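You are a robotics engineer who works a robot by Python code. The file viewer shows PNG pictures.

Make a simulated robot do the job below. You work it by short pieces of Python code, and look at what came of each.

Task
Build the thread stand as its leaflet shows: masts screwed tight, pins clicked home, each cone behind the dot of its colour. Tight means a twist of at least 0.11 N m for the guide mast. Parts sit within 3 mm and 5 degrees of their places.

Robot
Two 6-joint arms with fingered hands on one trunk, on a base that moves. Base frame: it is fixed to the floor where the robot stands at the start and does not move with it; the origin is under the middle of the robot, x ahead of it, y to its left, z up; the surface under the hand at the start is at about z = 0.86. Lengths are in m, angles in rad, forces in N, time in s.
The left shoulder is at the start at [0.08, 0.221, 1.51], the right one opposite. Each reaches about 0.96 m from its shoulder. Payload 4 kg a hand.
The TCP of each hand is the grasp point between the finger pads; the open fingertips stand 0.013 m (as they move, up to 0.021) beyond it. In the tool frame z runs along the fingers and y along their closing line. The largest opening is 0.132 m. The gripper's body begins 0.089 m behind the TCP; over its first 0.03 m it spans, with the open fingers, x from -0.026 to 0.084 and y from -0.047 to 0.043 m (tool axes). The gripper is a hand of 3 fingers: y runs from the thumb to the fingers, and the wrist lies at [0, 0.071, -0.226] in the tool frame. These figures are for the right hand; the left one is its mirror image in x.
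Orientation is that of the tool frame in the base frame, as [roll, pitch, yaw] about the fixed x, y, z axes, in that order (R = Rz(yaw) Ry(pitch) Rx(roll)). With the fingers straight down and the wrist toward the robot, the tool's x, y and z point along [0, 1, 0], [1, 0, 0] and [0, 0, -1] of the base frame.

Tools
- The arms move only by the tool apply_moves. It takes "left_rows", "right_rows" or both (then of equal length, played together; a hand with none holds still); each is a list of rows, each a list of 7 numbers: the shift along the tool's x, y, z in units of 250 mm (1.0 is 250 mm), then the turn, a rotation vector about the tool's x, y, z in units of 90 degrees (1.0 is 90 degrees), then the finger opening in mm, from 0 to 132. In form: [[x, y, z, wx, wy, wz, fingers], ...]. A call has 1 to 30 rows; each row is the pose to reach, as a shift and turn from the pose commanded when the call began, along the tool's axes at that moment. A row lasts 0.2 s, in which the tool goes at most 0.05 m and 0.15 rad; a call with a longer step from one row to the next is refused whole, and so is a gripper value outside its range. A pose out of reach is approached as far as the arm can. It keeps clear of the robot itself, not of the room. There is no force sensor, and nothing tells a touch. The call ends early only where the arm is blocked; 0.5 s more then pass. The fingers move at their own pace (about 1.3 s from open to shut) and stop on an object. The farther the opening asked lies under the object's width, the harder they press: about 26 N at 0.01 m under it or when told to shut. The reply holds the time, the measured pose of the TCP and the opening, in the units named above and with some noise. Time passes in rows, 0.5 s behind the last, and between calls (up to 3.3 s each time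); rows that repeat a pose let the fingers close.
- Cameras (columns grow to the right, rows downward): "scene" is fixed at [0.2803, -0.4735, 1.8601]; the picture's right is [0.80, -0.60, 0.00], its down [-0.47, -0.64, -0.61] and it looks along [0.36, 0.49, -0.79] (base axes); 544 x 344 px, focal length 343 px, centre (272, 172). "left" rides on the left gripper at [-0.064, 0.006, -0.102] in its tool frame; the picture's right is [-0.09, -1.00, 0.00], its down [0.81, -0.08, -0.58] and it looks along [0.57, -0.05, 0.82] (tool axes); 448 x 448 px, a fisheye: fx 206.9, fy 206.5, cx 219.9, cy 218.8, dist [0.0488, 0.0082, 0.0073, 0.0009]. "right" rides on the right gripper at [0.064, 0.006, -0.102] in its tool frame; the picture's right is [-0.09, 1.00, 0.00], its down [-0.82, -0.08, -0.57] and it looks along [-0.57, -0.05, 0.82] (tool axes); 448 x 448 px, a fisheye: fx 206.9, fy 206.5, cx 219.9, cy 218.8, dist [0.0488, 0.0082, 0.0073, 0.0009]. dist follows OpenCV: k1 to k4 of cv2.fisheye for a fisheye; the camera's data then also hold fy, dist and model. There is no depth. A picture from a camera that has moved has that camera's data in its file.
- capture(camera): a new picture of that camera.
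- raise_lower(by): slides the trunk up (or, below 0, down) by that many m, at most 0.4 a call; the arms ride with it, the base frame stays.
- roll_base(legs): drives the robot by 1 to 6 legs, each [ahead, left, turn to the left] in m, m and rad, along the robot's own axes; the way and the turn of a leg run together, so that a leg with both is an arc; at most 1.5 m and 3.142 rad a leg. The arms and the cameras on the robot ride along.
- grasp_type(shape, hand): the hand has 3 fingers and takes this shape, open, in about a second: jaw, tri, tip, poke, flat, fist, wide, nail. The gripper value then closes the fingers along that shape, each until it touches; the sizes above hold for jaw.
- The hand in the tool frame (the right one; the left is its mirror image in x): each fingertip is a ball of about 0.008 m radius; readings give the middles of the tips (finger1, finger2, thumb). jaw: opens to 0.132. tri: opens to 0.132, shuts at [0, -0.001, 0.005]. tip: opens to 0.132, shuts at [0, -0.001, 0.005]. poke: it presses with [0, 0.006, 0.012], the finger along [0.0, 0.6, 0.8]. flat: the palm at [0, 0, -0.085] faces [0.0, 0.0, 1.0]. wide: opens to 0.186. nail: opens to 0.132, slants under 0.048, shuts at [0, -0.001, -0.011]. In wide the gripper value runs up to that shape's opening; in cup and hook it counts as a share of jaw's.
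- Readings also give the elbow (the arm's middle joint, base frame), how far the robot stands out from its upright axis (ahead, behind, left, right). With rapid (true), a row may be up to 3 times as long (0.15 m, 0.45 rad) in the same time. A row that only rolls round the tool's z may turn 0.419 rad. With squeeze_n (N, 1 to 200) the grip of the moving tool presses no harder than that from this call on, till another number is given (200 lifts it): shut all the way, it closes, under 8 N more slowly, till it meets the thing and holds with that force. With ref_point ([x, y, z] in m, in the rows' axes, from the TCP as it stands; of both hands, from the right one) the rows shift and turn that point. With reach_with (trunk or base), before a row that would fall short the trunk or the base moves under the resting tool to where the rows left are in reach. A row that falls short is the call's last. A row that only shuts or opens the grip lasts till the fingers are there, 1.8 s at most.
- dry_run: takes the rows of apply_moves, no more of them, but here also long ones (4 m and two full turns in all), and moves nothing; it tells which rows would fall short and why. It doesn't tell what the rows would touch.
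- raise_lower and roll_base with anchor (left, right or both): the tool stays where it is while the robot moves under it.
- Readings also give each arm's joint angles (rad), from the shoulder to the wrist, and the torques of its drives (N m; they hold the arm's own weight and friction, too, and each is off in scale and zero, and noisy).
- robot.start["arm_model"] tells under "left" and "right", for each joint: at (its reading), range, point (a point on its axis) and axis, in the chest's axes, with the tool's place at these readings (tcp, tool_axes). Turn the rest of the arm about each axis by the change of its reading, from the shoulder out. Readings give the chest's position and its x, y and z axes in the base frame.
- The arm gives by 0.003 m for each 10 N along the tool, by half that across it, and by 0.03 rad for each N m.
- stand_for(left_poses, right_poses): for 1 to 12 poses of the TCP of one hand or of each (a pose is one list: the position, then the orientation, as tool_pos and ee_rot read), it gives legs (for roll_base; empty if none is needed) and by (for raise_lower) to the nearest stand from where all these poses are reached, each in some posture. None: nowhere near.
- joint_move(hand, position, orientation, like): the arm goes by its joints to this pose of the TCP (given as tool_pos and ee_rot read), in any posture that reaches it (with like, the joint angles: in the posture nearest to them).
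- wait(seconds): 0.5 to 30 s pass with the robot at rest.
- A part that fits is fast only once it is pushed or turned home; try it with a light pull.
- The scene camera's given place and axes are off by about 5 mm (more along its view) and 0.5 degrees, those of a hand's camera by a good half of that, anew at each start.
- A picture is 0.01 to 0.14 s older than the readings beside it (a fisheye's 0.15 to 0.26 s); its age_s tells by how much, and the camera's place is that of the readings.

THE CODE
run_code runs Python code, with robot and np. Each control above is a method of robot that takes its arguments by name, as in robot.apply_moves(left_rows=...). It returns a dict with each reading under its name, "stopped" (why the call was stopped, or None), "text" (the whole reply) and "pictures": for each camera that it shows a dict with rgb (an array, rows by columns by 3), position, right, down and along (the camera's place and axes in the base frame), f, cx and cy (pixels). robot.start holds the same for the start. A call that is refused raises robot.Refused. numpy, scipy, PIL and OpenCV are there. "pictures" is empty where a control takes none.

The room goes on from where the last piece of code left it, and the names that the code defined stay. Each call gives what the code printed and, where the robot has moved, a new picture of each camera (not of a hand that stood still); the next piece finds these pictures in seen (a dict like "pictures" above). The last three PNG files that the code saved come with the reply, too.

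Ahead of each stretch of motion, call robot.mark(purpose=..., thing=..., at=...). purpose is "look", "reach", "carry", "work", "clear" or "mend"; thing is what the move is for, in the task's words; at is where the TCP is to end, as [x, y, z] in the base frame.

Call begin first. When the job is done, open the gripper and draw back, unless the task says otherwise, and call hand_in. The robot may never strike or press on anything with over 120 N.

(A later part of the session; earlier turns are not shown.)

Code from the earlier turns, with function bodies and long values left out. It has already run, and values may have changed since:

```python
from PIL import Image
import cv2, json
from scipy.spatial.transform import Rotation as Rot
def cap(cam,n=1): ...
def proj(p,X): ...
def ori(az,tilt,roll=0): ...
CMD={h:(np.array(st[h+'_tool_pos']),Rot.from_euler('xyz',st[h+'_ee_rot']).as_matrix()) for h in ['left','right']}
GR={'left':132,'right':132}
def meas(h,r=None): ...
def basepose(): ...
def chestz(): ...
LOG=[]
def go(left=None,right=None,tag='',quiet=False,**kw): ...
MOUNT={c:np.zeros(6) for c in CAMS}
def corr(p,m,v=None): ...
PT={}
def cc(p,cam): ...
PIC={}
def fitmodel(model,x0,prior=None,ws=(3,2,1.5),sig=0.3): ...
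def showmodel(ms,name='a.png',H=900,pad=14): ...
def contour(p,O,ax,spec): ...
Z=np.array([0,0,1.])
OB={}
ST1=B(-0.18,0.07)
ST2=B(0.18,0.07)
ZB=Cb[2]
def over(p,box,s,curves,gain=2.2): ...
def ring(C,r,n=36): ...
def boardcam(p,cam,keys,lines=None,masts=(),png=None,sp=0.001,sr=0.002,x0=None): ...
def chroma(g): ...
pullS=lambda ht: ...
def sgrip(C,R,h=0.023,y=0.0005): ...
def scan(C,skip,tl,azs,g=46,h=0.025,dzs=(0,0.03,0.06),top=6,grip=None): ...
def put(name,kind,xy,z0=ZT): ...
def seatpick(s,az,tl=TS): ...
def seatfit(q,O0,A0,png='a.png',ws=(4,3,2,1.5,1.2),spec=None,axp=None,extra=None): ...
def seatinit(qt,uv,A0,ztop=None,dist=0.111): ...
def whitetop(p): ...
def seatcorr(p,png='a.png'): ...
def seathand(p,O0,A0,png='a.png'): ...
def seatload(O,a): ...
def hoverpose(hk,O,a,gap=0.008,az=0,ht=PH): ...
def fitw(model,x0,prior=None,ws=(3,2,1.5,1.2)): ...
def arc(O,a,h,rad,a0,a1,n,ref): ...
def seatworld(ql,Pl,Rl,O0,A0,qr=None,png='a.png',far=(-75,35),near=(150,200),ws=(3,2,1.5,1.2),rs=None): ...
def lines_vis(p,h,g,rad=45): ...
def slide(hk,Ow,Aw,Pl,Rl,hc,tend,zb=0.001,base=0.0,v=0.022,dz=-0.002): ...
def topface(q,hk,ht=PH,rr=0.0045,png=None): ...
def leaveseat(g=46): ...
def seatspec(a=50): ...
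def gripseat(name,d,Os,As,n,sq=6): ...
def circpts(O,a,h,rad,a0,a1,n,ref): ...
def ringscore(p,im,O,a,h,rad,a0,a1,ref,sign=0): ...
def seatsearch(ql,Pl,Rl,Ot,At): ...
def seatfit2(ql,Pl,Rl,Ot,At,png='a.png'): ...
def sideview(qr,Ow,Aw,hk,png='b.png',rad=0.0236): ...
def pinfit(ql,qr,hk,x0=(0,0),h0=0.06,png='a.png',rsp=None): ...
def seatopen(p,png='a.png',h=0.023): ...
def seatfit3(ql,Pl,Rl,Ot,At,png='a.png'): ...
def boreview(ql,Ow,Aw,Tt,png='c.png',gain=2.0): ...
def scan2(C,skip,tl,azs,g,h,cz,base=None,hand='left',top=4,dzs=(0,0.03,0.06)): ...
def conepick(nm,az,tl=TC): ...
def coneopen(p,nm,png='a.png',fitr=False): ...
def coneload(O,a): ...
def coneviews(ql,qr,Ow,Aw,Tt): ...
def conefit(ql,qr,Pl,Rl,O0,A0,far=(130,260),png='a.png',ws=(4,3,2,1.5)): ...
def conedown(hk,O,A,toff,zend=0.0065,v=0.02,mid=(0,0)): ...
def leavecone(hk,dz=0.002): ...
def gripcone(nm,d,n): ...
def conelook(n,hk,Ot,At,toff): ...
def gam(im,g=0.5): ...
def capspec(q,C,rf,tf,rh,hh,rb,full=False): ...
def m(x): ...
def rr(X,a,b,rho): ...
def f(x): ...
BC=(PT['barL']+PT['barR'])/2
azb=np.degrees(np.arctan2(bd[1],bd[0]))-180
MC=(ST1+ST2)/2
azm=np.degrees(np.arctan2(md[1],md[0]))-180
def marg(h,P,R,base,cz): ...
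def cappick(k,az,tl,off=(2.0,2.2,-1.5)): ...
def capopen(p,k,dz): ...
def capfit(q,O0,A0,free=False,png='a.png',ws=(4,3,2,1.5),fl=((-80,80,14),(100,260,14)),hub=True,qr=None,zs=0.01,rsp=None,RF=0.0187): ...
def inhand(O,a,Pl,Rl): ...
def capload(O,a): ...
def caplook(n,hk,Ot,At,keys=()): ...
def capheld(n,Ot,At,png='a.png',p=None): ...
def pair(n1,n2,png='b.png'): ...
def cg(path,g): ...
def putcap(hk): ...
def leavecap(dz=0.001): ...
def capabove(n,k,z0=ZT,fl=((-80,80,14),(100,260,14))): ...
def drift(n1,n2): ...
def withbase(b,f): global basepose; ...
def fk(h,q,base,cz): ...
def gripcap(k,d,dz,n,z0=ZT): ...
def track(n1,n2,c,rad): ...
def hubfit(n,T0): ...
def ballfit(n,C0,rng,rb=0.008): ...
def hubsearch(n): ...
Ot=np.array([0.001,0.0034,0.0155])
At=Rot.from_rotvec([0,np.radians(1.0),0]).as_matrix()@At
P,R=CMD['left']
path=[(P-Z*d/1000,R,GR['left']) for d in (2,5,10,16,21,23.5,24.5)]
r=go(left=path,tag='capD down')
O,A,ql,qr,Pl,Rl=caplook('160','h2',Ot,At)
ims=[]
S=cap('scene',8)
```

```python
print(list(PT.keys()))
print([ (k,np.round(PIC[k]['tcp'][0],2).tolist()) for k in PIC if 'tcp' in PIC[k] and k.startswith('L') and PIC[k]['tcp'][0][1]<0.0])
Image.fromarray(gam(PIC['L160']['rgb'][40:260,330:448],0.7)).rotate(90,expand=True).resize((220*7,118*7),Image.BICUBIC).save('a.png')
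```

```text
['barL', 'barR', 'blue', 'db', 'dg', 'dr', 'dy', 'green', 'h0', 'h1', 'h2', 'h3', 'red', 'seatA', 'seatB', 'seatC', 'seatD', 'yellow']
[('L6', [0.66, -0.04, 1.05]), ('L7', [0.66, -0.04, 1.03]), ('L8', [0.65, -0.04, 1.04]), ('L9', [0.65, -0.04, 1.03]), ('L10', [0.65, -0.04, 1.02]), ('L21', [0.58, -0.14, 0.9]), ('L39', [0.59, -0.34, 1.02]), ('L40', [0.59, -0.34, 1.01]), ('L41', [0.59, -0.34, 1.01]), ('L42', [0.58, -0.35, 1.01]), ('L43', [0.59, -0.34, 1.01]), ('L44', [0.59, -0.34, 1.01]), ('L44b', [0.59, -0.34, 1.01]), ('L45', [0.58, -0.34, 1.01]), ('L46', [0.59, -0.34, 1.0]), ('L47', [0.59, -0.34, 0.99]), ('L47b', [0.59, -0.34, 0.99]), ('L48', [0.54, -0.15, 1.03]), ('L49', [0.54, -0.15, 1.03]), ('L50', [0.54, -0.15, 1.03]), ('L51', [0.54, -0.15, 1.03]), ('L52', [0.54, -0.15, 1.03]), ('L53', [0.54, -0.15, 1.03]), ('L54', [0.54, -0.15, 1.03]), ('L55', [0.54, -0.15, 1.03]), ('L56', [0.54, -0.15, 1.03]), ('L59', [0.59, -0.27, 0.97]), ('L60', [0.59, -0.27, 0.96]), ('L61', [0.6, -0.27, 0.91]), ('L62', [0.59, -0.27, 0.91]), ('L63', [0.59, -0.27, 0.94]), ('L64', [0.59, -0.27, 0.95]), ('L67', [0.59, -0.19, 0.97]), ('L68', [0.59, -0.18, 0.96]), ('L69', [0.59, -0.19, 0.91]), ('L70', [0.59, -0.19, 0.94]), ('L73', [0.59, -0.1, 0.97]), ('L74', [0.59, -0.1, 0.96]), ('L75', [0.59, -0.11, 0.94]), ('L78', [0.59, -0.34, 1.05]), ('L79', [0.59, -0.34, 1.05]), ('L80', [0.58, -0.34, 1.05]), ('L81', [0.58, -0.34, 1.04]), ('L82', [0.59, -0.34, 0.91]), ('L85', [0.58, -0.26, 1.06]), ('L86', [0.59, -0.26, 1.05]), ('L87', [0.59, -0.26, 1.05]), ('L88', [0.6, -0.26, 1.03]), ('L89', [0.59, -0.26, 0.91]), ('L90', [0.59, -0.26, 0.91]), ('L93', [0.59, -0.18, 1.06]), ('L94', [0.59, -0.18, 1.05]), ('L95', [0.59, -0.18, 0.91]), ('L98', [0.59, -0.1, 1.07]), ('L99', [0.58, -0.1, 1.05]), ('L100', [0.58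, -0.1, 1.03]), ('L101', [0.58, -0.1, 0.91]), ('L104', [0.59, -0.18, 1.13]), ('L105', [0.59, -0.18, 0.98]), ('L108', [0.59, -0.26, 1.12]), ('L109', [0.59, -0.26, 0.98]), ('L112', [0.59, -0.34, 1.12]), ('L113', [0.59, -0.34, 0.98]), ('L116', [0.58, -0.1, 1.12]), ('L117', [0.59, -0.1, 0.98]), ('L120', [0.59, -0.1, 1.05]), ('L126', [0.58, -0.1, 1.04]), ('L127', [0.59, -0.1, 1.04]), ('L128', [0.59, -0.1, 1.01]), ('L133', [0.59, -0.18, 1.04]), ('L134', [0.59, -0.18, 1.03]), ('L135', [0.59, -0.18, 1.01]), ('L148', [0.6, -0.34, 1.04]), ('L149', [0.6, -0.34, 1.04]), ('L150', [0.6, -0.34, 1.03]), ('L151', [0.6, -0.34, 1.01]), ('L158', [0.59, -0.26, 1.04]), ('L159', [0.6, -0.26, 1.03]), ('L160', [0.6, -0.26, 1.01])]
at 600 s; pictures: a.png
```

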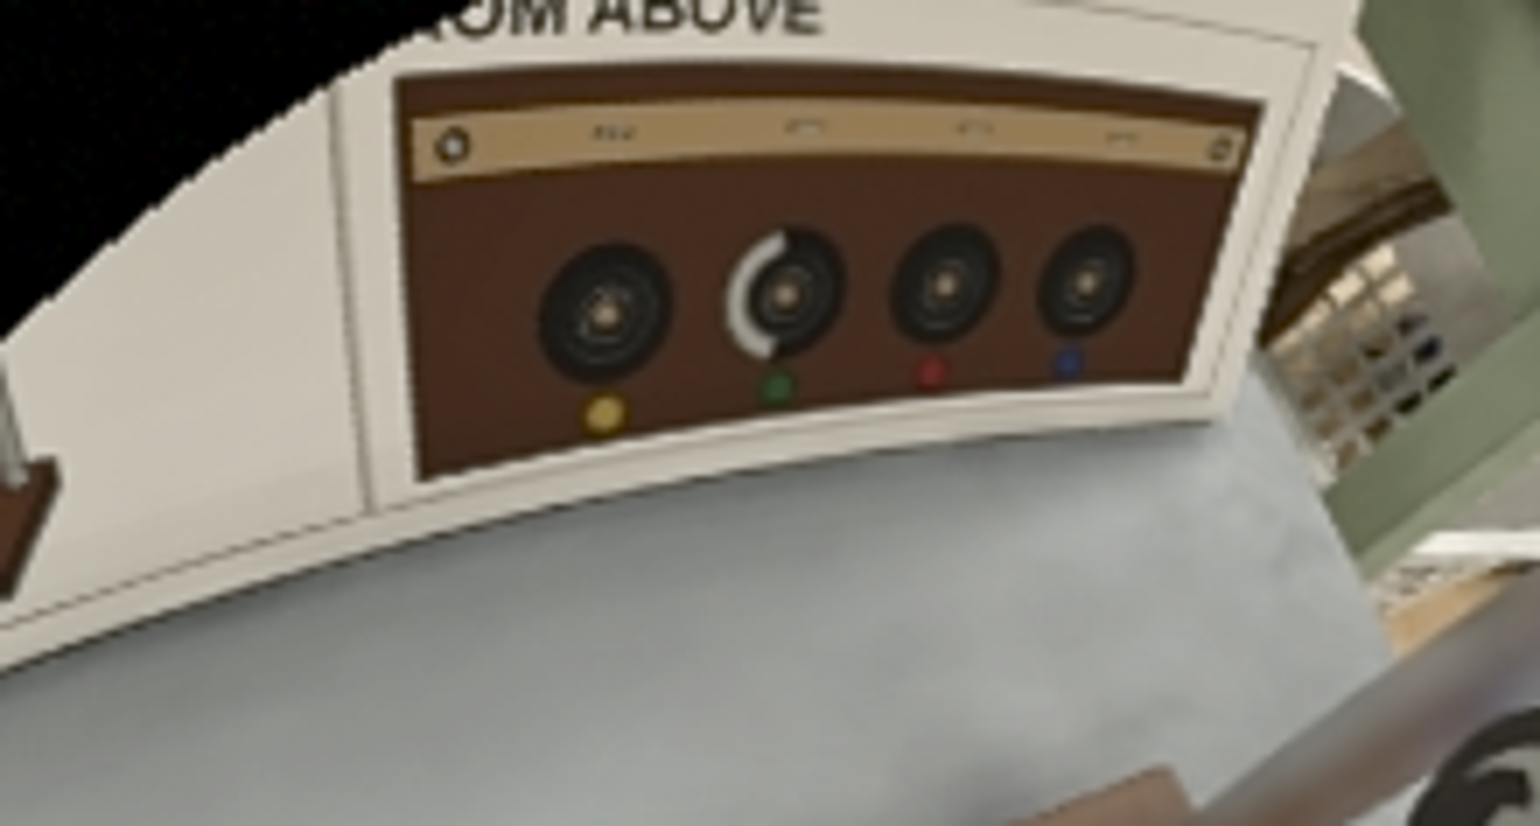

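```python
print(ST1,ST2)
def tile(n,C,half=22,s=7,g=0.8):
    p=PIC[n]; h='left' if n[0]=='L' else 'right'; q=cc(p,h); u=proj(q,C)[0].round().astype(int)
    im=np.pad(p['rgb'],((300,300),(300,300),(0,0))); 
    if not(-10<u[0]<458 and -10<u[1]<458): return None
    t=np.array(Image.fromarray(gam(im[u[1]+300-half:u[1]+300+half,u[0]+300-half:u[0]+300+half],g)).resize((2*half*s,2*half*s),Image.BICUBIC))
    cv2.putText(t,'%s %.0f'%(n,np.linalg.norm(q['position']-C)*1000),(3,16),0,0.55,(255,0,255),1,cv2.LINE_AA); return t
def grid(ts,cols,name):
    ts=[t for t in ts if t is not None]; ts+= [np.zeros_like(ts[0])]*(-len(ts)%cols)
    Image.fromarray(np.vstack([np.hstack(ts[i:i+cols]) for i in range(0,len(ts),cols)])).save(name)
T1_=np.r_[ST1[:2],1.078]; T2_=np.r_[ST2[:2],1.078]
grid([tile(n,T1_) for n in ['L73','L98','L99','L100','L116','L120','L126','L127','L128','L104','L93','L133','R159','R160','R151']],5,'a.png')
grid([tile(n,T2_) for n in ['L78','L85','L104','L108','L112','L116','L133','L148','L149','L150','L151','L158','L159','L160','R160']],5,'b.png')
Image.fromarray(gam(PIC['R160']['rgb'],0.8)[::-1,::-1]).resize((896,896),Image.BICUBIC).save('c.png')
```

```text
[ 0.6537 -0.0373  0.8827] [ 0.6662 -0.3971  0.8827]
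at 600 s; pictures: a.png, b.png, c.png
```

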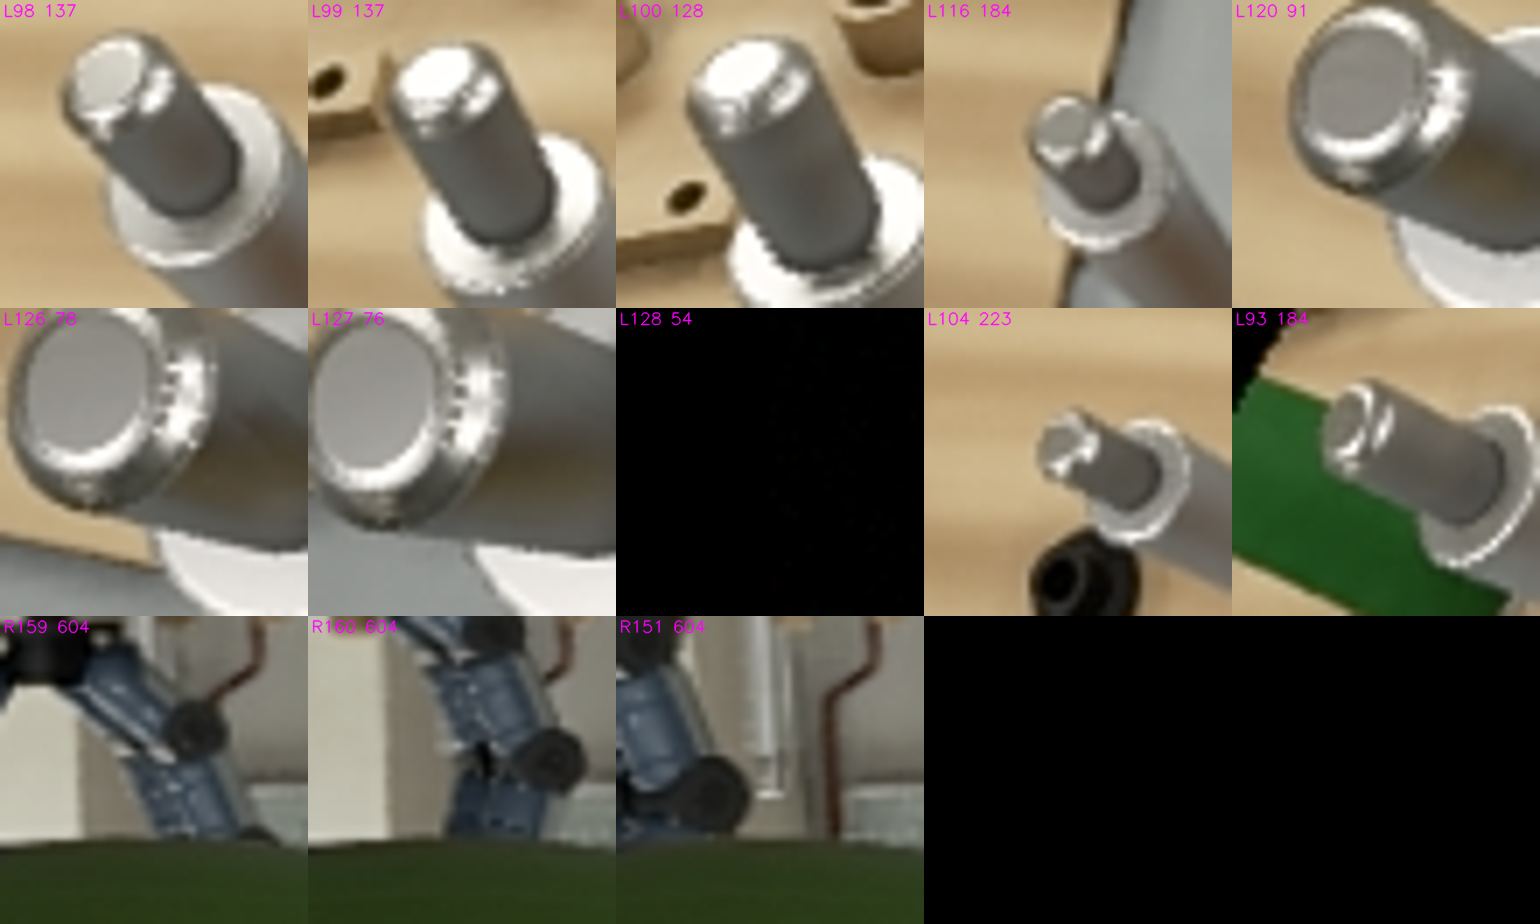

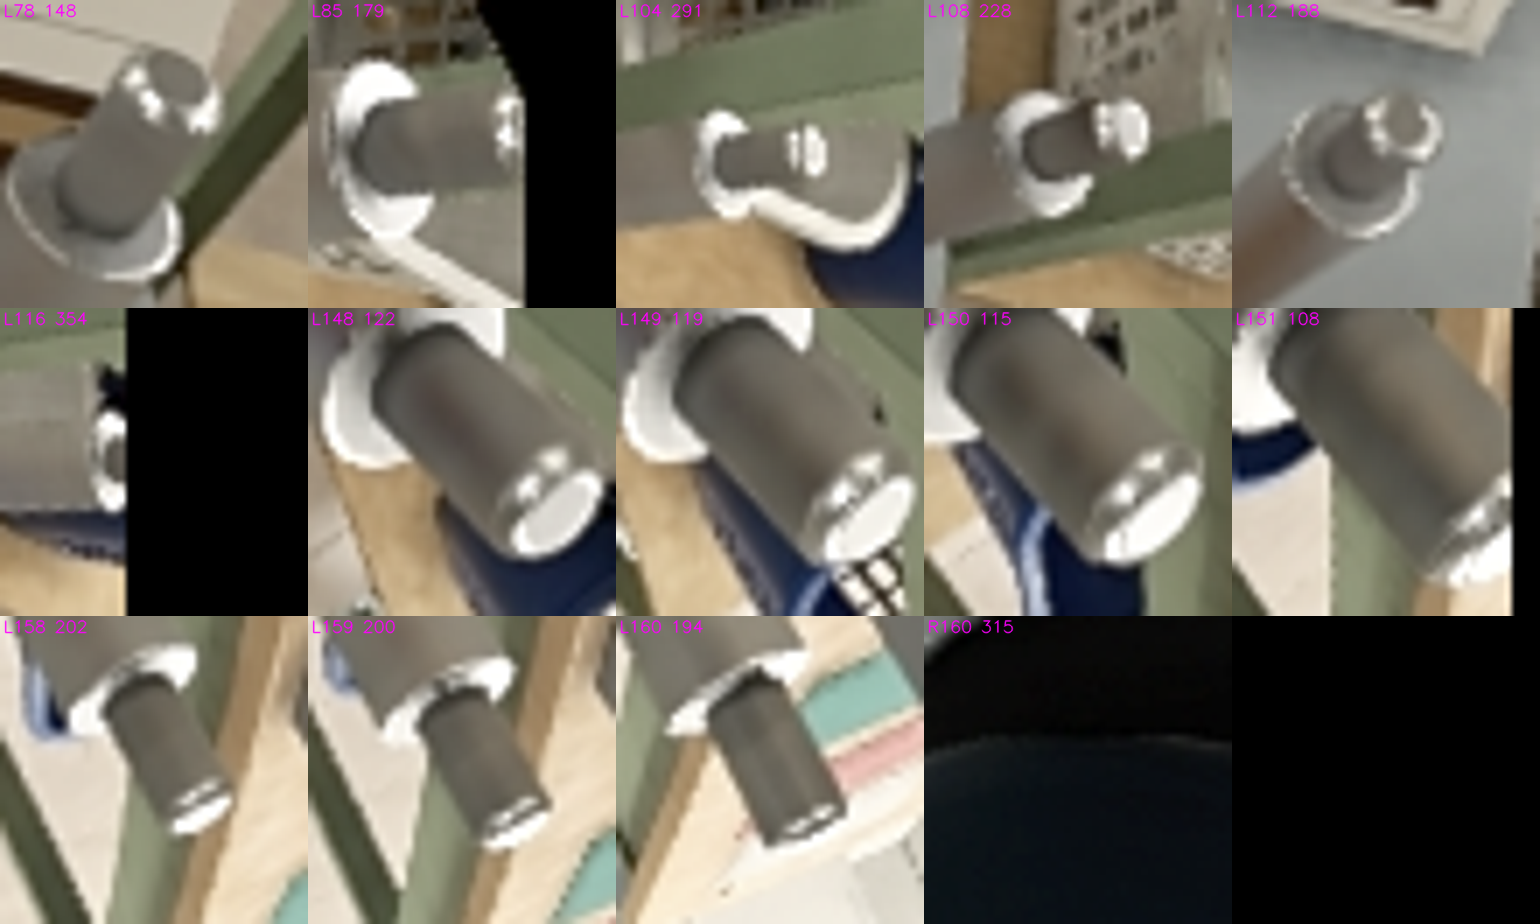

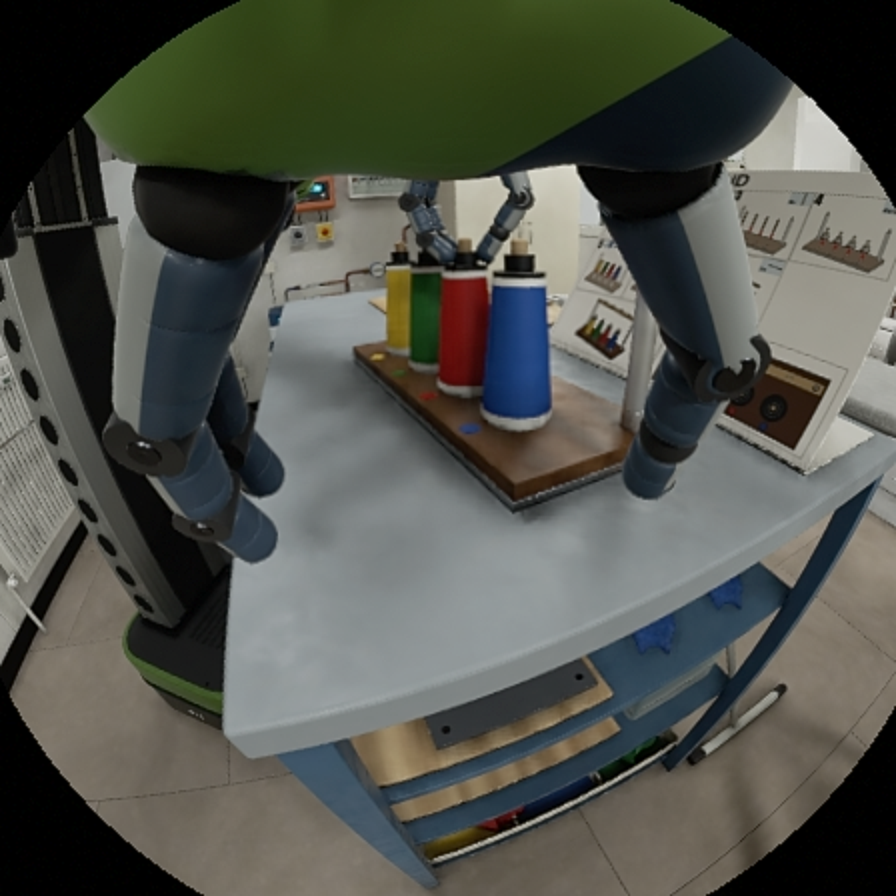

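```python
import io,contextlib
def quiet(f,*a,**k):
    with contextlib.redirect_stdout(io.StringIO()): return f(*a,**k)
def tipspec(zs,zt,rt=0.005):
    return [('s',zs+0.003,rt,zt-0.003,rt,1,7),('s',zs+0.003,rt,zt-0.003,rt,-1,7),('s',zs-0.03,0.009,zs-0.003,0.009,1,7),('s',zs-0.03,0.009,zs-0.003,0.009,-1,7)]
QB={}
for n in ['L116','L120','L126','L127','L104','L108','L112','L133','L148','L149','L150','L151','L158','L159','L160']:
    p=PIC[n]; g=14 if int(n[1:])>=120 else 40
    try:
        lv=lines_vis(p,'left',g); 
        q,P,R=quiet(boardcam,p,'left',[],lv); QB[n]=q
        print(n,len(lv),((q['position']-cc(p,'left')['position'])*1000).round(1))
    except Exception as e: print(n,e)
```

```text
L116 15 [-0.7 -0.4 -0.3]
L120 20 [-1.8  1.5  0.8]
L126 22 [-2.3  0.4  1.1]
L127 21 [-1.6  0.5  0.1]
L104 12 [-1.  -0.  -0.3]
L108 13 [-2.   0.5 -0. ]
L112 13 [-0.9 -0.2 -0.3]
L133 22 [-2.5 -1.2  0.2]
L148 12 [-2.2 -1.4 -0.8]
L149 12 [-2.1 -1.  -0.3]
L150 11 [-1.1 -1.3  1. ]
L151 11 [-2.2 -1.2 -0.5]
L158 13 [-1.9 -0.1  0.8]
L159 14 [-1.9 -0.1 -0.3]
L160 13 [-0.6 -0.   0.2]
at 600 s; pictures: none, as the robot has not moved
```

```python
def inpic(q,O,sp):
    out=[]
    for s in sp:
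        uv,_=contour(q,O,Z,[s])
        if (uv>4).all() and (uv<443).all() and (np.hypot(uv[:,0]-220,uv[:,1]-219)<243).all(): out.append(s)
    return out
def fittip(names,S_,png):
    def sp(x): return tipspec(x[2],x[3],x[4])+[('c',x[2],0.009,115,135,3),('c',x[2],0.009,-135,-115,3),('c',x[2],x[4],-60,60,7),('c',x[3],x[4]-0.0015,140,220,5)]
    x0=np.array([S_[0],S_[1],1.067,1.087,0.005]); keep={n:[i for i,s in enumerate(sp(x0)) if inpic(QB[n],np.r_[S_[:2],0],[s])] for n in names}
    def m(x): return [(corr(QB[n],np.zeros(6),np.r_[x[5+3*j:8+3*j],0,0,0]),np.r_[x[:2],0],Z,[sp(x)[i] for i in keep[n]]) for j,n in enumerate(names)]
    x,sd,e=fitmodel(m,np.r_[x0,np.zeros(3*len(names))],prior=lambda x:x[5:]/0.0005,ws=(4,3,2,1.5,1.2))
    print(x[:5].round(4),(sd[:5]*1000).round(2),e,'tip-stud mm',((x[:2]-S_[:2])*1000).round(1)); print((x[5:].reshape(-1,3)*1000).round(1).tolist())
    showmodel(m(x)[:5],png,H=380,pad=8); return x[:5]
TP1=fittip(['L116','L120','L126','L127','L104'],ST1,'a.png')
TP2=fittip(['L112','L148','L150','L158','L160','L108','L149','L159'],ST2,'b.png')
print(np.linalg.norm(TP1[:2]-TP2[:2]))
```

```text
[ 0.654  -0.037   1.0664  1.0849  0.005 ] [0.23 0.26 0.31 0.32 0.02] 0.12717286754098575 tip-stud mm [0.3 0.3]
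[[-0.1, 0.3, -0.0], [-0.0, -0.4, 0.9], [0.4, -0.1, -0.2], [0.0, 0.0, -0.3], [-0.2, 0.1, -0.6]]
[ 0.6665 -0.3981  1.068   1.086   0.0049] [0.19 0.32 0.26 0.24 0.03] 0.13047050407977742 tip-stud mm [ 0.3 -1.1]
[[1.2, 0.1, -0.6], [-0.1, -0.1, -0.3], [-0.0, 0.1, -0.1], [-0.2, 0.1, 0.2], [-0.1, -0.5, -0.0], [-0.1, 0.2, 0.1], [-0.1, -0.3, -0.1], [-0.1, -0.4, 0.2]]
0.36132515159703177
at 600 s; pictures: a.png, b.png
```

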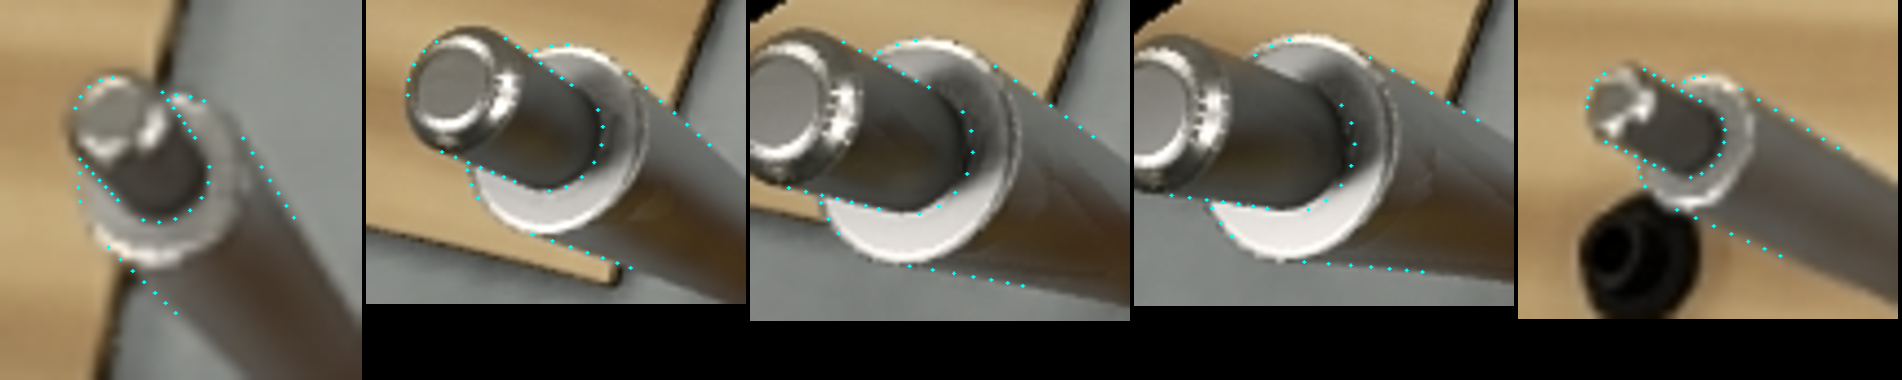

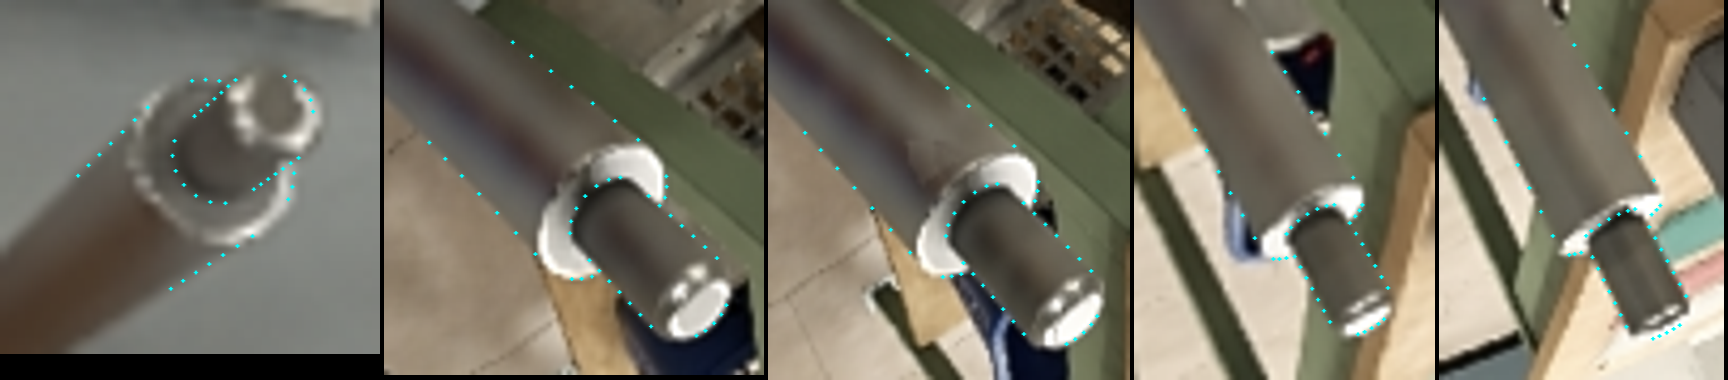

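```python
print(PT['barL'],PT['barR'],BC,azb,MC,azm)
cand=[k for k in PIC if k.startswith('L') and 'tcp' in PIC[k] and PIC[k]['tcp'][0][0]>0.7]
print(cand)
def barpts(C,d,hl,hw,zt):
    n=np.cross(Z,d); C=np.r_[C[:2],zt]; t=np.linspace(-hl,hl,60)[:,None]
    return np.vstack([C+t*d+hw*n,C+t*d-hw*n,ring(C+0.18*d,0.0057,16),ring(C-0.18*d,0.0057,16)]+[C+s*hl*d+np.linspace(-hw,hw,5)[:,None]*n for s in(1,-1)])
bd_=PT['barL']-PT['barR']; bd_[2]=0; bd_/=np.linalg.norm(bd_); BC_=(PT['barL']+PT['barR'])/2
ims=[over(cc(PIC[n],'left'),(0,0,448,300),2,[(barpts(BC_,bd_,0.194,0.011,0.881),(0,255,255))],1.0) for n in ['L102','L106','L110','L137']]
Image.fromarray(np.vstack([np.hstack(ims[:2]),np.hstack(ims[2:])])).save('a.png')
```

```text
[0.8276 0.4899 0.8812] [0.848  0.1302 0.8812] [0.8378 0.31   0.8812] -86.75796239127531 [ 0.66   -0.2172  0.8827] -88.00500206110469
['L3', 'L4', 'L5', 'L35', 'L36', 'L37', 'L38', 'L57', 'L58', 'L65', 'L66', 'L71', 'L72', 'L76', 'L77', 'L83', 'L84', 'L91', 'L92', 'L96', 'L97', 'L102', 'L103', 'L106', 'L107', 'L110', 'L111', 'L114', 'L115', 'L129', 'L130', 'L131', 'L137', 'L138', 'L139', 'L140', 'L141', 'L142', 'L143', 'L144', 'L145', 'L146', 'L152', 'L153', 'L154', 'L155', 'L156']
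at 600 s; pictures: a.png
```

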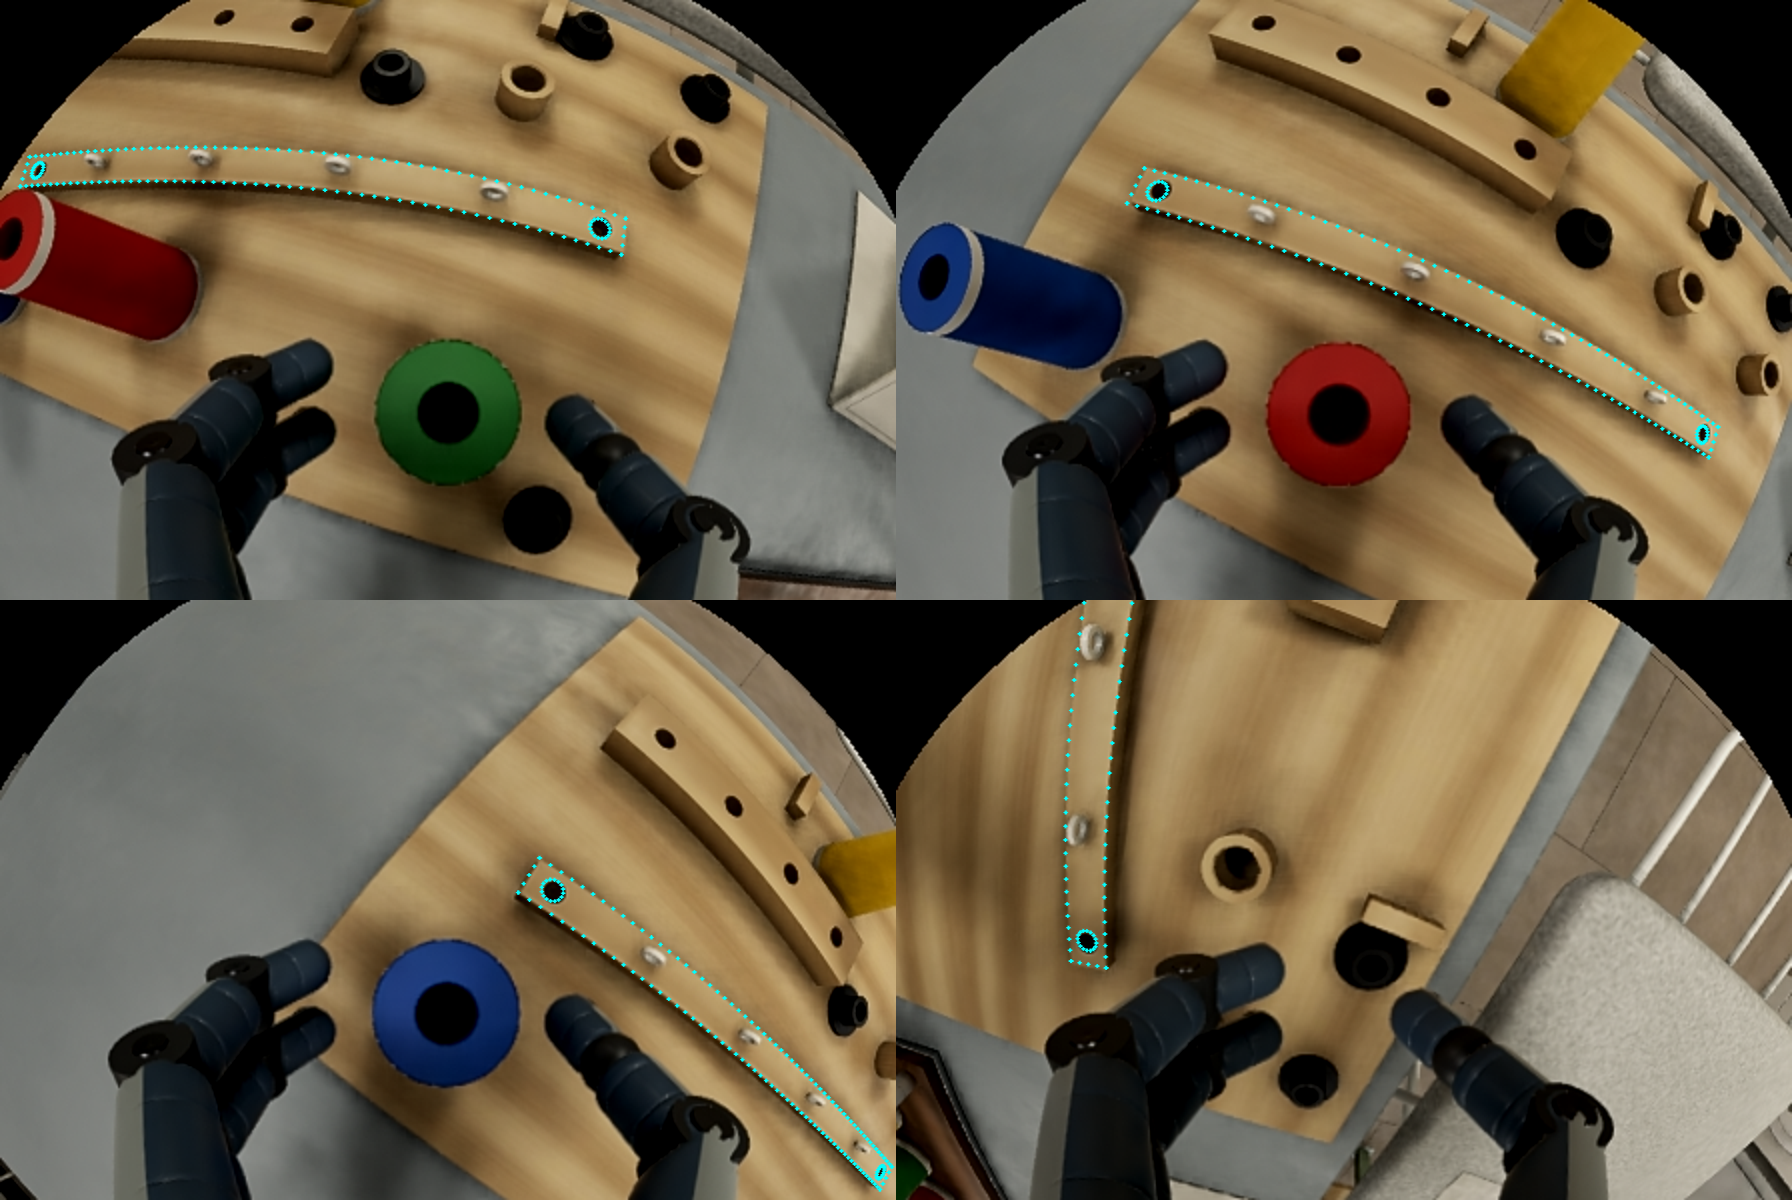

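```python
def barframe(C,az): d=np.array([np.cos(az),np.sin(az),0]); return np.array(C,float),d,np.cross(Z,d)
segsv={'L102':[(-0.18,0.12)],'L106':[(-0.15,0.18)],'L110':[(-0.05,0.18)],'L137':[(-0.185,-0.04)],'L129':[(-0.16,-0.10),(-0.05,0.0)]}
holesv={'L102':[-1,1],'L106':[-1,1],'L110':[1,-1],'L137':[-1],'L129':[-1]}
names=list(segsv)
def bm_(x):
    C,d,n=barframe(x[:3],x[3]); hw,th,rh,hl=x[4:8]; o=[]
    for j,nm_ in enumerate(names):
        q=corr(PIC[nm_],MOUNT['left'],x[8+6*j:14+6*j]); s=np.sign((cc(PIC[nm_],'left')['position']-BC_)@n); sp=[]
        for a,b in segsv[nm_]:
            for t0 in np.arange(a,b-0.01,0.02):
                if min(abs(t0+0.008-e_) for e_ in(-.12,-.04,.04,.12))>0.022: sp.append(('l',C+t0*d-s*hw*n,C+(t0+0.016)*d-s*hw*n,3))
                sp.append(('l',C+t0*d+s*hw*n,C+(t0+0.016)*d+s*hw*n,3)); sp.append(('l',C+t0*d+s*hw*n-Z*th,C+(t0+0.016)*d+s*hw*n-Z*th,2))
        o.append((q,C,Z,sp))
        for e_ in holesv[nm_]: o.append((q,C+e_*0.18*d,Z,[('c',0,rh,0,330,12),('l',C+e_*hl*d-0.007*n,C+e_*hl*d+0.007*n,4)]))
    return o
x0=np.r_[BC_,np.arctan2(bd_[1],bd_[0]),0.011,0.012,0.0057,0.194,np.zeros(6*len(names))]
x,sd,e=fitmodel(bm_,x0,prior=lambda x:(x[8:].reshape(-1,6)/[.0012,.0012,.0012,.003,.003,.003]).ravel(),ws=(2.5,2,1.5,1.2))
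print(x[:8].round(4),(sd[:8]*1000).round(2),e); XBAR=x.copy()
QBAR={nm_:corr(PIC[nm_],MOUNT['left'],x[8+6*j:14+6*j]) for j,nm_ in enumerate(names)}
C,d,n=barframe(x[:3],x[3])
ts=[]
for nm_ in ['L106','L102','L137','L129']:
    for e_ in (0.18,0.12,0.04,-0.04,-0.12,-0.18):
        q=QBAR[nm_]; X=C+e_*d; u=proj(q,X)[0].round().astype(int)
        if not((u>16).all() and (u<432).all()): ts.append(np.zeros((288,288,3),np.uint8)); continue
        a=np.linspace(0,2*np.pi,16,endpoint=False)[:,None]
        cur=[(ring(X,x[6],16),(0,255,255))] if abs(e_)>0.15 else [(X+Z*0.006+0.0045*(np.cos(a)*d+np.sin(a)*Z),(255,0,0))]
        ts.append(over(q,(u[0]-16,u[1]-16,u[0]+16,u[1]+16),9,cur+[(barpts(C,d,x[7],x[4],x[2])[:120],(0,255,0))],1.0))
grid(ts,6,'a.png')
```

```text
[0.8382 0.3089 0.8802 1.6293 0.0109 0.0115 0.0057 0.1946] [0.61 0.67 0.66 1.49 0.03 0.14 0.04 0.12] 0.07794912066669087
at 600 s; pictures: a.png
```

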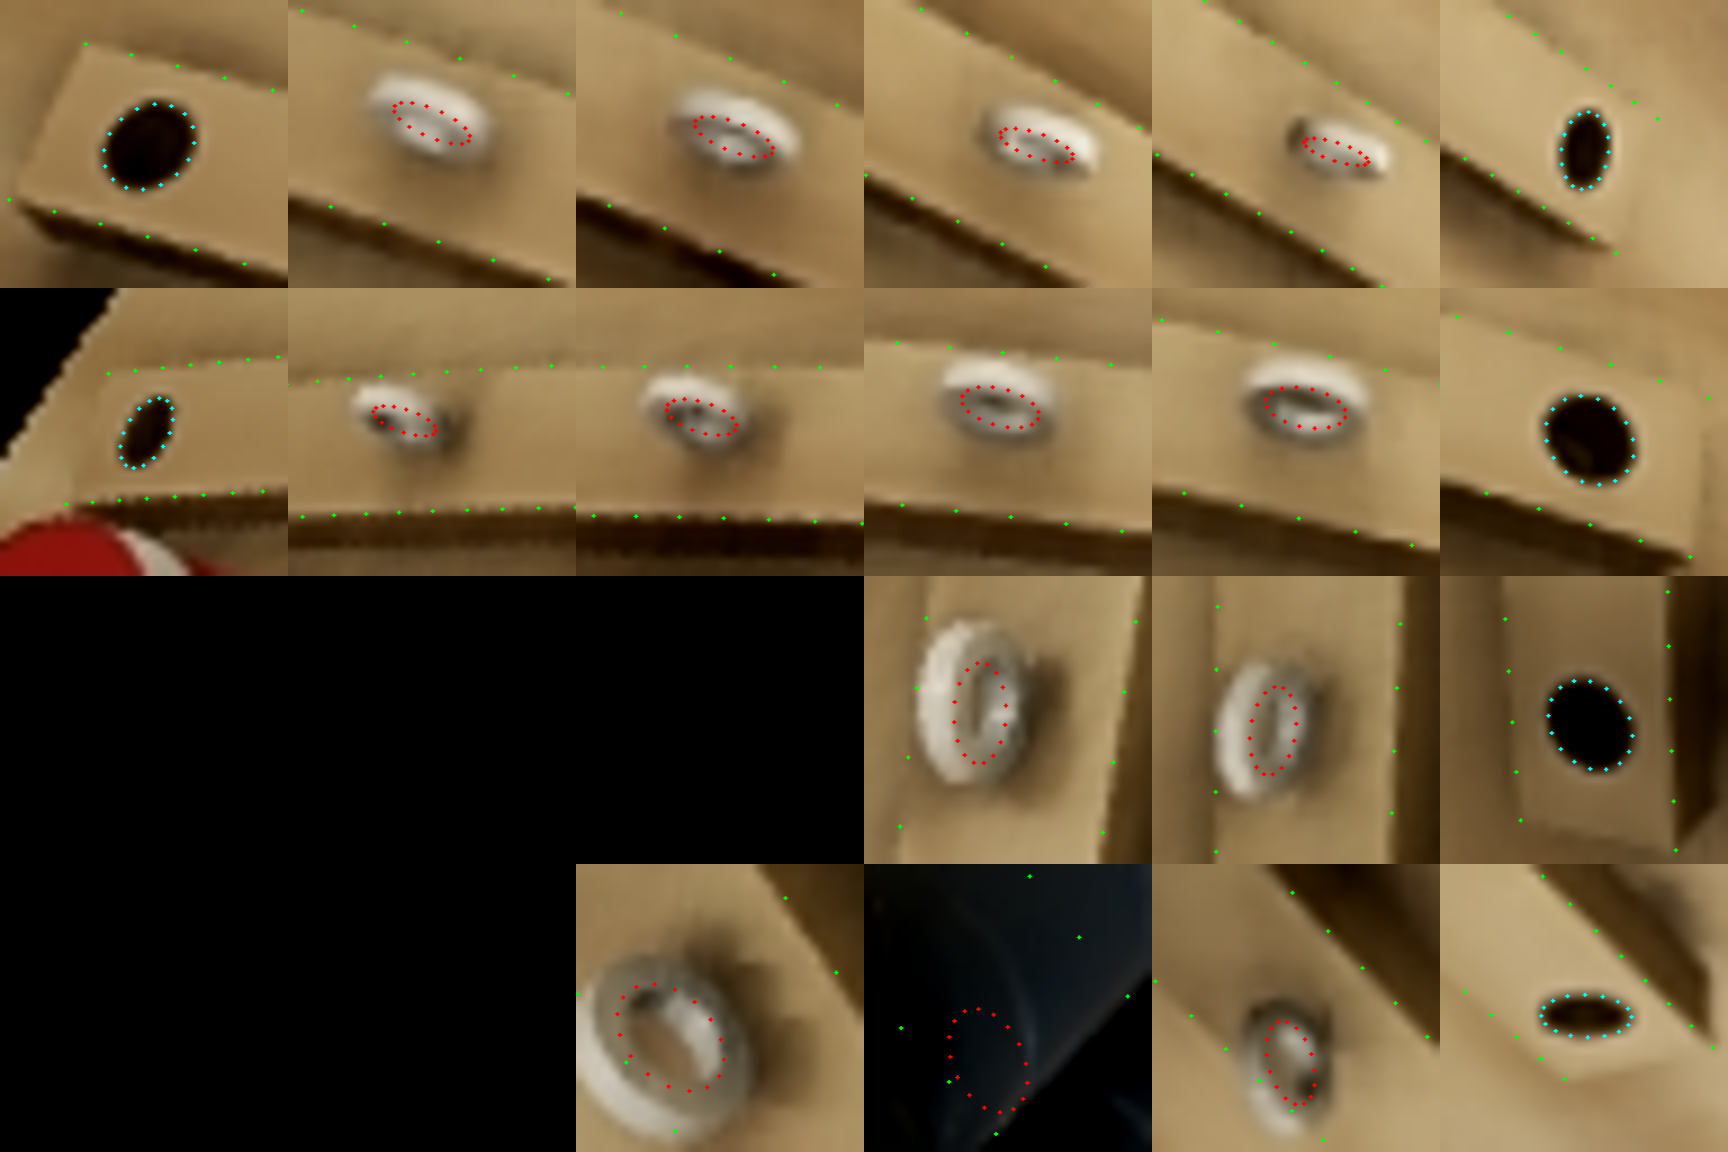

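```python
BARC=np.r_[BC_[:2],0.8812]; BARD=bd_.copy(); azb_=np.degrees(np.arctan2(BARD[1],BARD[0]))
MD=np.r_[TP1[:2]-TP2[:2],0]; MD/=np.linalg.norm(MD); azm_=np.degrees(np.arctan2(MD[1],MD[0])); MCC=np.r_[(TP1[:2]+TP2[:2])/2,1.0672]
print(azb_,azm_,MCC)
print(type(LOG),len(LOG),LOG[-1].keys() if isinstance(LOG[-1],dict) else [type(a) for a in LOG[-1]])
rows=[]
for l in LOG:
    r=l if isinstance(l,dict) else [a for a in l if isinstance(a,dict)][0]
    if r.get('left_shape')=='jaw' and 0.016<r['left_grip_width']<0.05: rows.append([r['left_grip_width']]+list(np.ravel(r['left_fingertips'])))
rows=np.array(sorted(rows))*1000; print(rows[::max(1,len(rows)//25)].round(1))
bs,cz_=basepose(),chestz()
for s in (0,-0.01,-0.02):
  for psi in (-4,0,4):
    for phi in (-3,0,3):
        R=ori(azb_,psi)@Rot.from_euler('x',phi,degrees=True).as_matrix(); m1,q1=marg('left',BARC+s*BARD+Z*0.002,R,bs,cz_)
        R2=ori(azm_,psi)@Rot.from_euler('x',phi,degrees=True).as_matrix(); m2,q2=marg('left',MCC+s*MD+Z*0.014,R2,bs,cz_); m3,q3=marg('left',MCC+s*MD+Z*0.05,R2,bs,cz_)
        print(s,psi,phi,'pick',round(m1),q1[5:].round(2),'place',round(m2),round(m3),q3.round(2))
```

```text
93.2420376087247 91.99439946432803 [ 0.6602 -0.2176  1.0672]
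<class 'list'> 182 dict_keys(['tag', 'r', 'cmd', 'pics'])
[]
0 -4 -3 pick 1 [-1.38 -2.99] place 51 41 [-0.46  1.    0.    1.22 -0.56 -1.8  -2.25]
0 -4 0 pick 2 [-1.33 -2.99] place 54 44 [-0.47  0.98  0.    1.25 -0.61 -1.79 -2.25]
0 -4 3 pick 4 [-1.28 -2.98] place 58 48 [-0.49  0.96  0.    1.27 -0.66 -1.77 -2.25]
0 0 -3 pick 1 [-1.39 -3.  ] place 48 39 [-0.47  1.04  0.    1.13 -0.6  -1.81 -2.26]
0 0 0 pick 2 [-1.34 -2.99] place 51 42 [-0.48  1.02  0.    1.16 -0.65 -1.8  -2.27]
0 0 3 pick 3 [-1.29 -2.98] place 55 46 [-0.5   1.    0.    1.19 -0.7  -1.78 -2.27]
0 4 -3 pick 1 [-1.4 -3. ] place 47 37 [-0.48  1.09  0.    1.03 -0.63 -1.82 -2.28]
0 4 0 pick 2 [-1.35 -2.99] place 50 40 [-0.49  1.06  0.    1.07 -0.68 -1.8  -2.28]
0 4 3 pick 3 [-1.3  -2.99] place 53 44 [-0.51  1.04  0.    1.1  -0.73 -1.79 -2.29]
-0.01 -4 -3 pick 5 [-1.38 -2.98] place 55 45 [-0.46  1.02  0.    1.16 -0.56 -1.78 -2.23]
-0.01 -4 0 pick 6 [-1.33 -2.97] place 58 48 [-0.48  1.01  0.    1.19 -0.61 -1.77 -2.23]
-0.01 -4 3 pick 8 [-1.28 -2.96] place 61 52 [-0.5   0.99  0.    1.22 -0.66 -1.75 -2.23]
-0.01 0 -3 pick 5 [-1.39 -2.98] place 53 43 [-0.47  1.07  0.    1.07 -0.59 -1.79 -2.24]
-0.01 0 0 pick 6 [-1.34 -2.97] place 55 46 [-0.49  1.05  0.    1.1  -0.64 -1.78 -2.25]
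-0.01 0 3 pick 7 [-1.29 -2.96] place 59 49 [-0.51  1.03  0.    1.13 -0.69 -1.76 -2.25]
-0.01 4 -3 pick 5 [-1.4  -2.98] place 50 42 [-0.48  1.12  0.    0.97 -0.63 -1.79 -2.25]
-0.01 4 0 pick 6 [-1.35 -2.97] place 54 45 [-0.5   1.09  0.    1.01 -0.68 -1.78 -2.26]
-0.01 4 3 pick 7 [-1.3  -2.97] place 57 48 [-0.51  1.07  0.    1.04 -0.72 -1.77 -2.26]
-0.02 -4 -3 pick 9 [-1.38 -2.96] place 59 49 [-0.47  1.05  0.    1.11 -0.56 -1.76 -2.2 ]
-0.02 -4 0 pick 10 [-1.33 -2.95] place 62 52 [-0.49  1.03  0.    1.14 -0.61 -1.75 -2.21]
-0.02 -4 3 pick 12 [-1.28 -2.94] place 65 55 [-0.5   1.01  0.    1.16 -0.66 -1.73 -2.21]
-0.02 0 -3 pick 9 [-1.39 -2.96] place 56 48 [-0.48  1.1   0.    1.01 -0.59 -1.77 -2.22]
-0.02 0 0 pick 10 [-1.34 -2.95] place 60 51 [-0.5   1.08  0.    1.04 -0.64 -1.75 -2.22]
-0.02 0 3 pick 12 [-1.29 -2.94] place 63 54 [-0.51  1.06  0.    1.07 -0.69 -1.74 -2.22]
-0.02 4 -3 pick 8 [-1.4  -2.96] place 41 42 [-0.49  1.15  0.    0.9  -0.62 -1.77 -2.22]
-0.02 4 0 pick 10 [-1.35 -2.95] place 46 47 [-0.5   1.13  0.    0.94 -0.67 -1.76 -2.23]
-0.02 4 3 pick 11 [-1.3  -2.95] place 50 52 [-0.52  1.1   0.    0.97 -0.72 -1.74 -2.24]
at 600 s; pictures: none, as the robot has not moved
```

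```python
SG=-0.025
print(OB['bar'][:3],len(OB['bar']),OB['mast1'],OB['mast2'], [k for k in OB])
rows=[]
for l in LOG:
    r=l['r']
    if r.get('left_shape')=='jaw' and 0.016<r['left_grip_width']<0.05: rows.append([r['left_grip_width']]+list(np.ravel(r['left_fingertips'])))
print(list(LOG[-1]['r'].keys()))
if rows:
    rows=np.array(sorted(rows))*1000; print(rows[::max(1,len(rows)//25)].round(1))
```

```text
[(np.float64(0.8277162116717836), np.float64(0.4892043053150619), 0.011, 0.869, 0.892), (np.float64(0.8284043766241297), np.float64(0.4768155718818019), 0.011, 0.869, 0.892), (np.float64(0.8290925415764759), np.float64(0.4644268384485419), 0.011, 0.869, 0.892)] 30 [(np.float64(0.6535044759898196), np.float64(-0.036970875112748686), 0.009, np.float64(0.882369028531431), np.float64(1.087369028531431))] [(np.float64(0.6654705658109978), np.float64(-0.39677194889434747), 0.009, np.float64(0.882369028531431), np.float64(1.087369028531431))] ['mast1', 'mast2', 'cup1', 'cup2', 'bar', 'rack', 'rest1', 'rest2', 'p0', 'p1', 'p2', 'p3', 'seat3', 'seat2', 'seat1', 'seat0', 'cone1', 'cone2', 'cone3', 'cone0', 'capon0', 'capon1', 'capon3']
['stopped', 'text', 'clock', 'left_tool_pos', 'left_ee_rot', 'left_grip_width', 'left_shape', 'left_fingertips', 'left_joint angles', 'left_joint torques', 'left_elbow', 'right_tool_pos', 'right_ee_rot', 'right_grip_width', 'right_shape', 'right_fingertips', 'right_joint angles', 'right_joint torques', 'right_elbow', "left joints allow a turn about the tool's z of", 'trunk travel left (down, up)', 'robot x, y, heading', 'stands out', 'chest position', 'chest axes']
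[[ 16.4 -11.3  18.4   6.   12.2  17.    4.9   0.1 -18.    3.8]
 [ 22.7 -12.2  21.1   4.3  11.8  20.5   4.2   0.1 -19.4   3.9]
 [ 23.1 -11.5  20.1   5.1  11.2  20.1   5.2   0.  -19.7   4. ]
 [ 23.5 -11.3  17.7   4.1  12.1  17.8   3.8  -0.7 -20.    3. ]
 [ 23.9 -12.6  17.6   4.3  12.5  21.4   4.9   0.3 -20.8   3.7]
 [ 24.1 -12.2  19.6   5.3  12.   21.    4.7   0.  -21.2   4. ]
 [ 24.3 -12.6  17.6   4.3  12.1  20.7   4.9   0.1 -19.7   4.2]
 [ 25.9 -11.9  20.4   4.6  12.5  20.6   5.4  -0.2 -21.1   4. ]
 [ 29.6 -12.3  21.7   5.6  12.2  23.1   4.5  -0.1 -21.9   3.6]
 [ 30.3 -11.9  23.1   5.3  11.2  23.1   6.4   0.6 -23.5   5.2]
 [ 30.6 -11.9  23.1   5.3  12.1  21.5   4.8   0.6 -23.5   5.2]
 [ 30.9 -11.9  23.1   5.3  12.   22.7   4.8   0.6 -23.5   5.2]
 [ 31.1 -11.9  23.1   5.3  12.   22.7   4.8   0.6 -23.5   5.2]
 [ 31.3 -11.9  23.1   5.3  12.   22.7   4.8   0.6 -23.5   5.2]
 [ 31.6 -11.9  23.1   5.3  12.   22.7   4.8   0.6 -23.5   5.2]
 [ 31.6 -11.9  23.1   5.3  12.5  23.2   5.    0.6 -23.5   5.2]
 [ 31.7 -12.2  23.8   4.2  11.8  23.4   4.9  -0.2 -25.5   5.6]
 [ 32.6 -12.4  23.8   5.   11.2  24.2   5.1   0.1 -24.9   4.1]
 [ 33.9 -12.1  22.8   3.7  12.   24.9   5.6  -0.4 -25.3   3.8]
 [ 34.1 -11.3  21.9   5.2  12.6  25.8   5.2   0.4 -26.3   3.4]
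 [ 34.5 -11.5  26.3   5.   12.3  26.    5.9   0.3 -27.1   4.1]
 [ 34.7 -11.9  22.5   5.2  12.2  23.2   4.7  -0.1 -27.    5. ]
 [ 35.3 -11.5  25.3   4.7  12.2  26.3   5.   -0.6 -26.6   4.5]
 [ 36.5 -11.8  26.3   4.8  11.6  25.8   4.6   0.8 -26.3   3.5]
 [ 38.3 -12.1  27.4   5.2  12.1  27.9   4.6  -0.1 -28.6   4.2]
 [ 38.6 -12.3  27.4   4.8  11.4  32.2   5.8   0.  -29.3   4.4]
 [ 44.1 -11.9  30.6   5.6  12.5  31.2   4.6  -0.2 -30.9   5.2]
 [ 44.2 -11.9  30.4   6.6  11.5  30.1   5.3   0.5 -30.6   3.3]
 [ 44.2 -11.9  30.4   6.6  11.5  30.1   5.3   0.5 -30.6   3.3]
 [ 44.2 -11.9  30.4   6.6  11.5  30.1   5.3   0.5 -30.6   3.3]
 [ 45.5 -12.3  30.8   4.6  11.9  31.    4.9  -0.1 -31.7   4.6]
 [ 47.4 -12.2  32.1   4.6  12.2  31.7   5.    0.  -32.8   4.5]
 [ 49.8 -11.9  32.9   4.9  12.6  33.2   4.7   0.1 -34.7   4.2]]
at 600 s; pictures: none, as the robot has not moved
```

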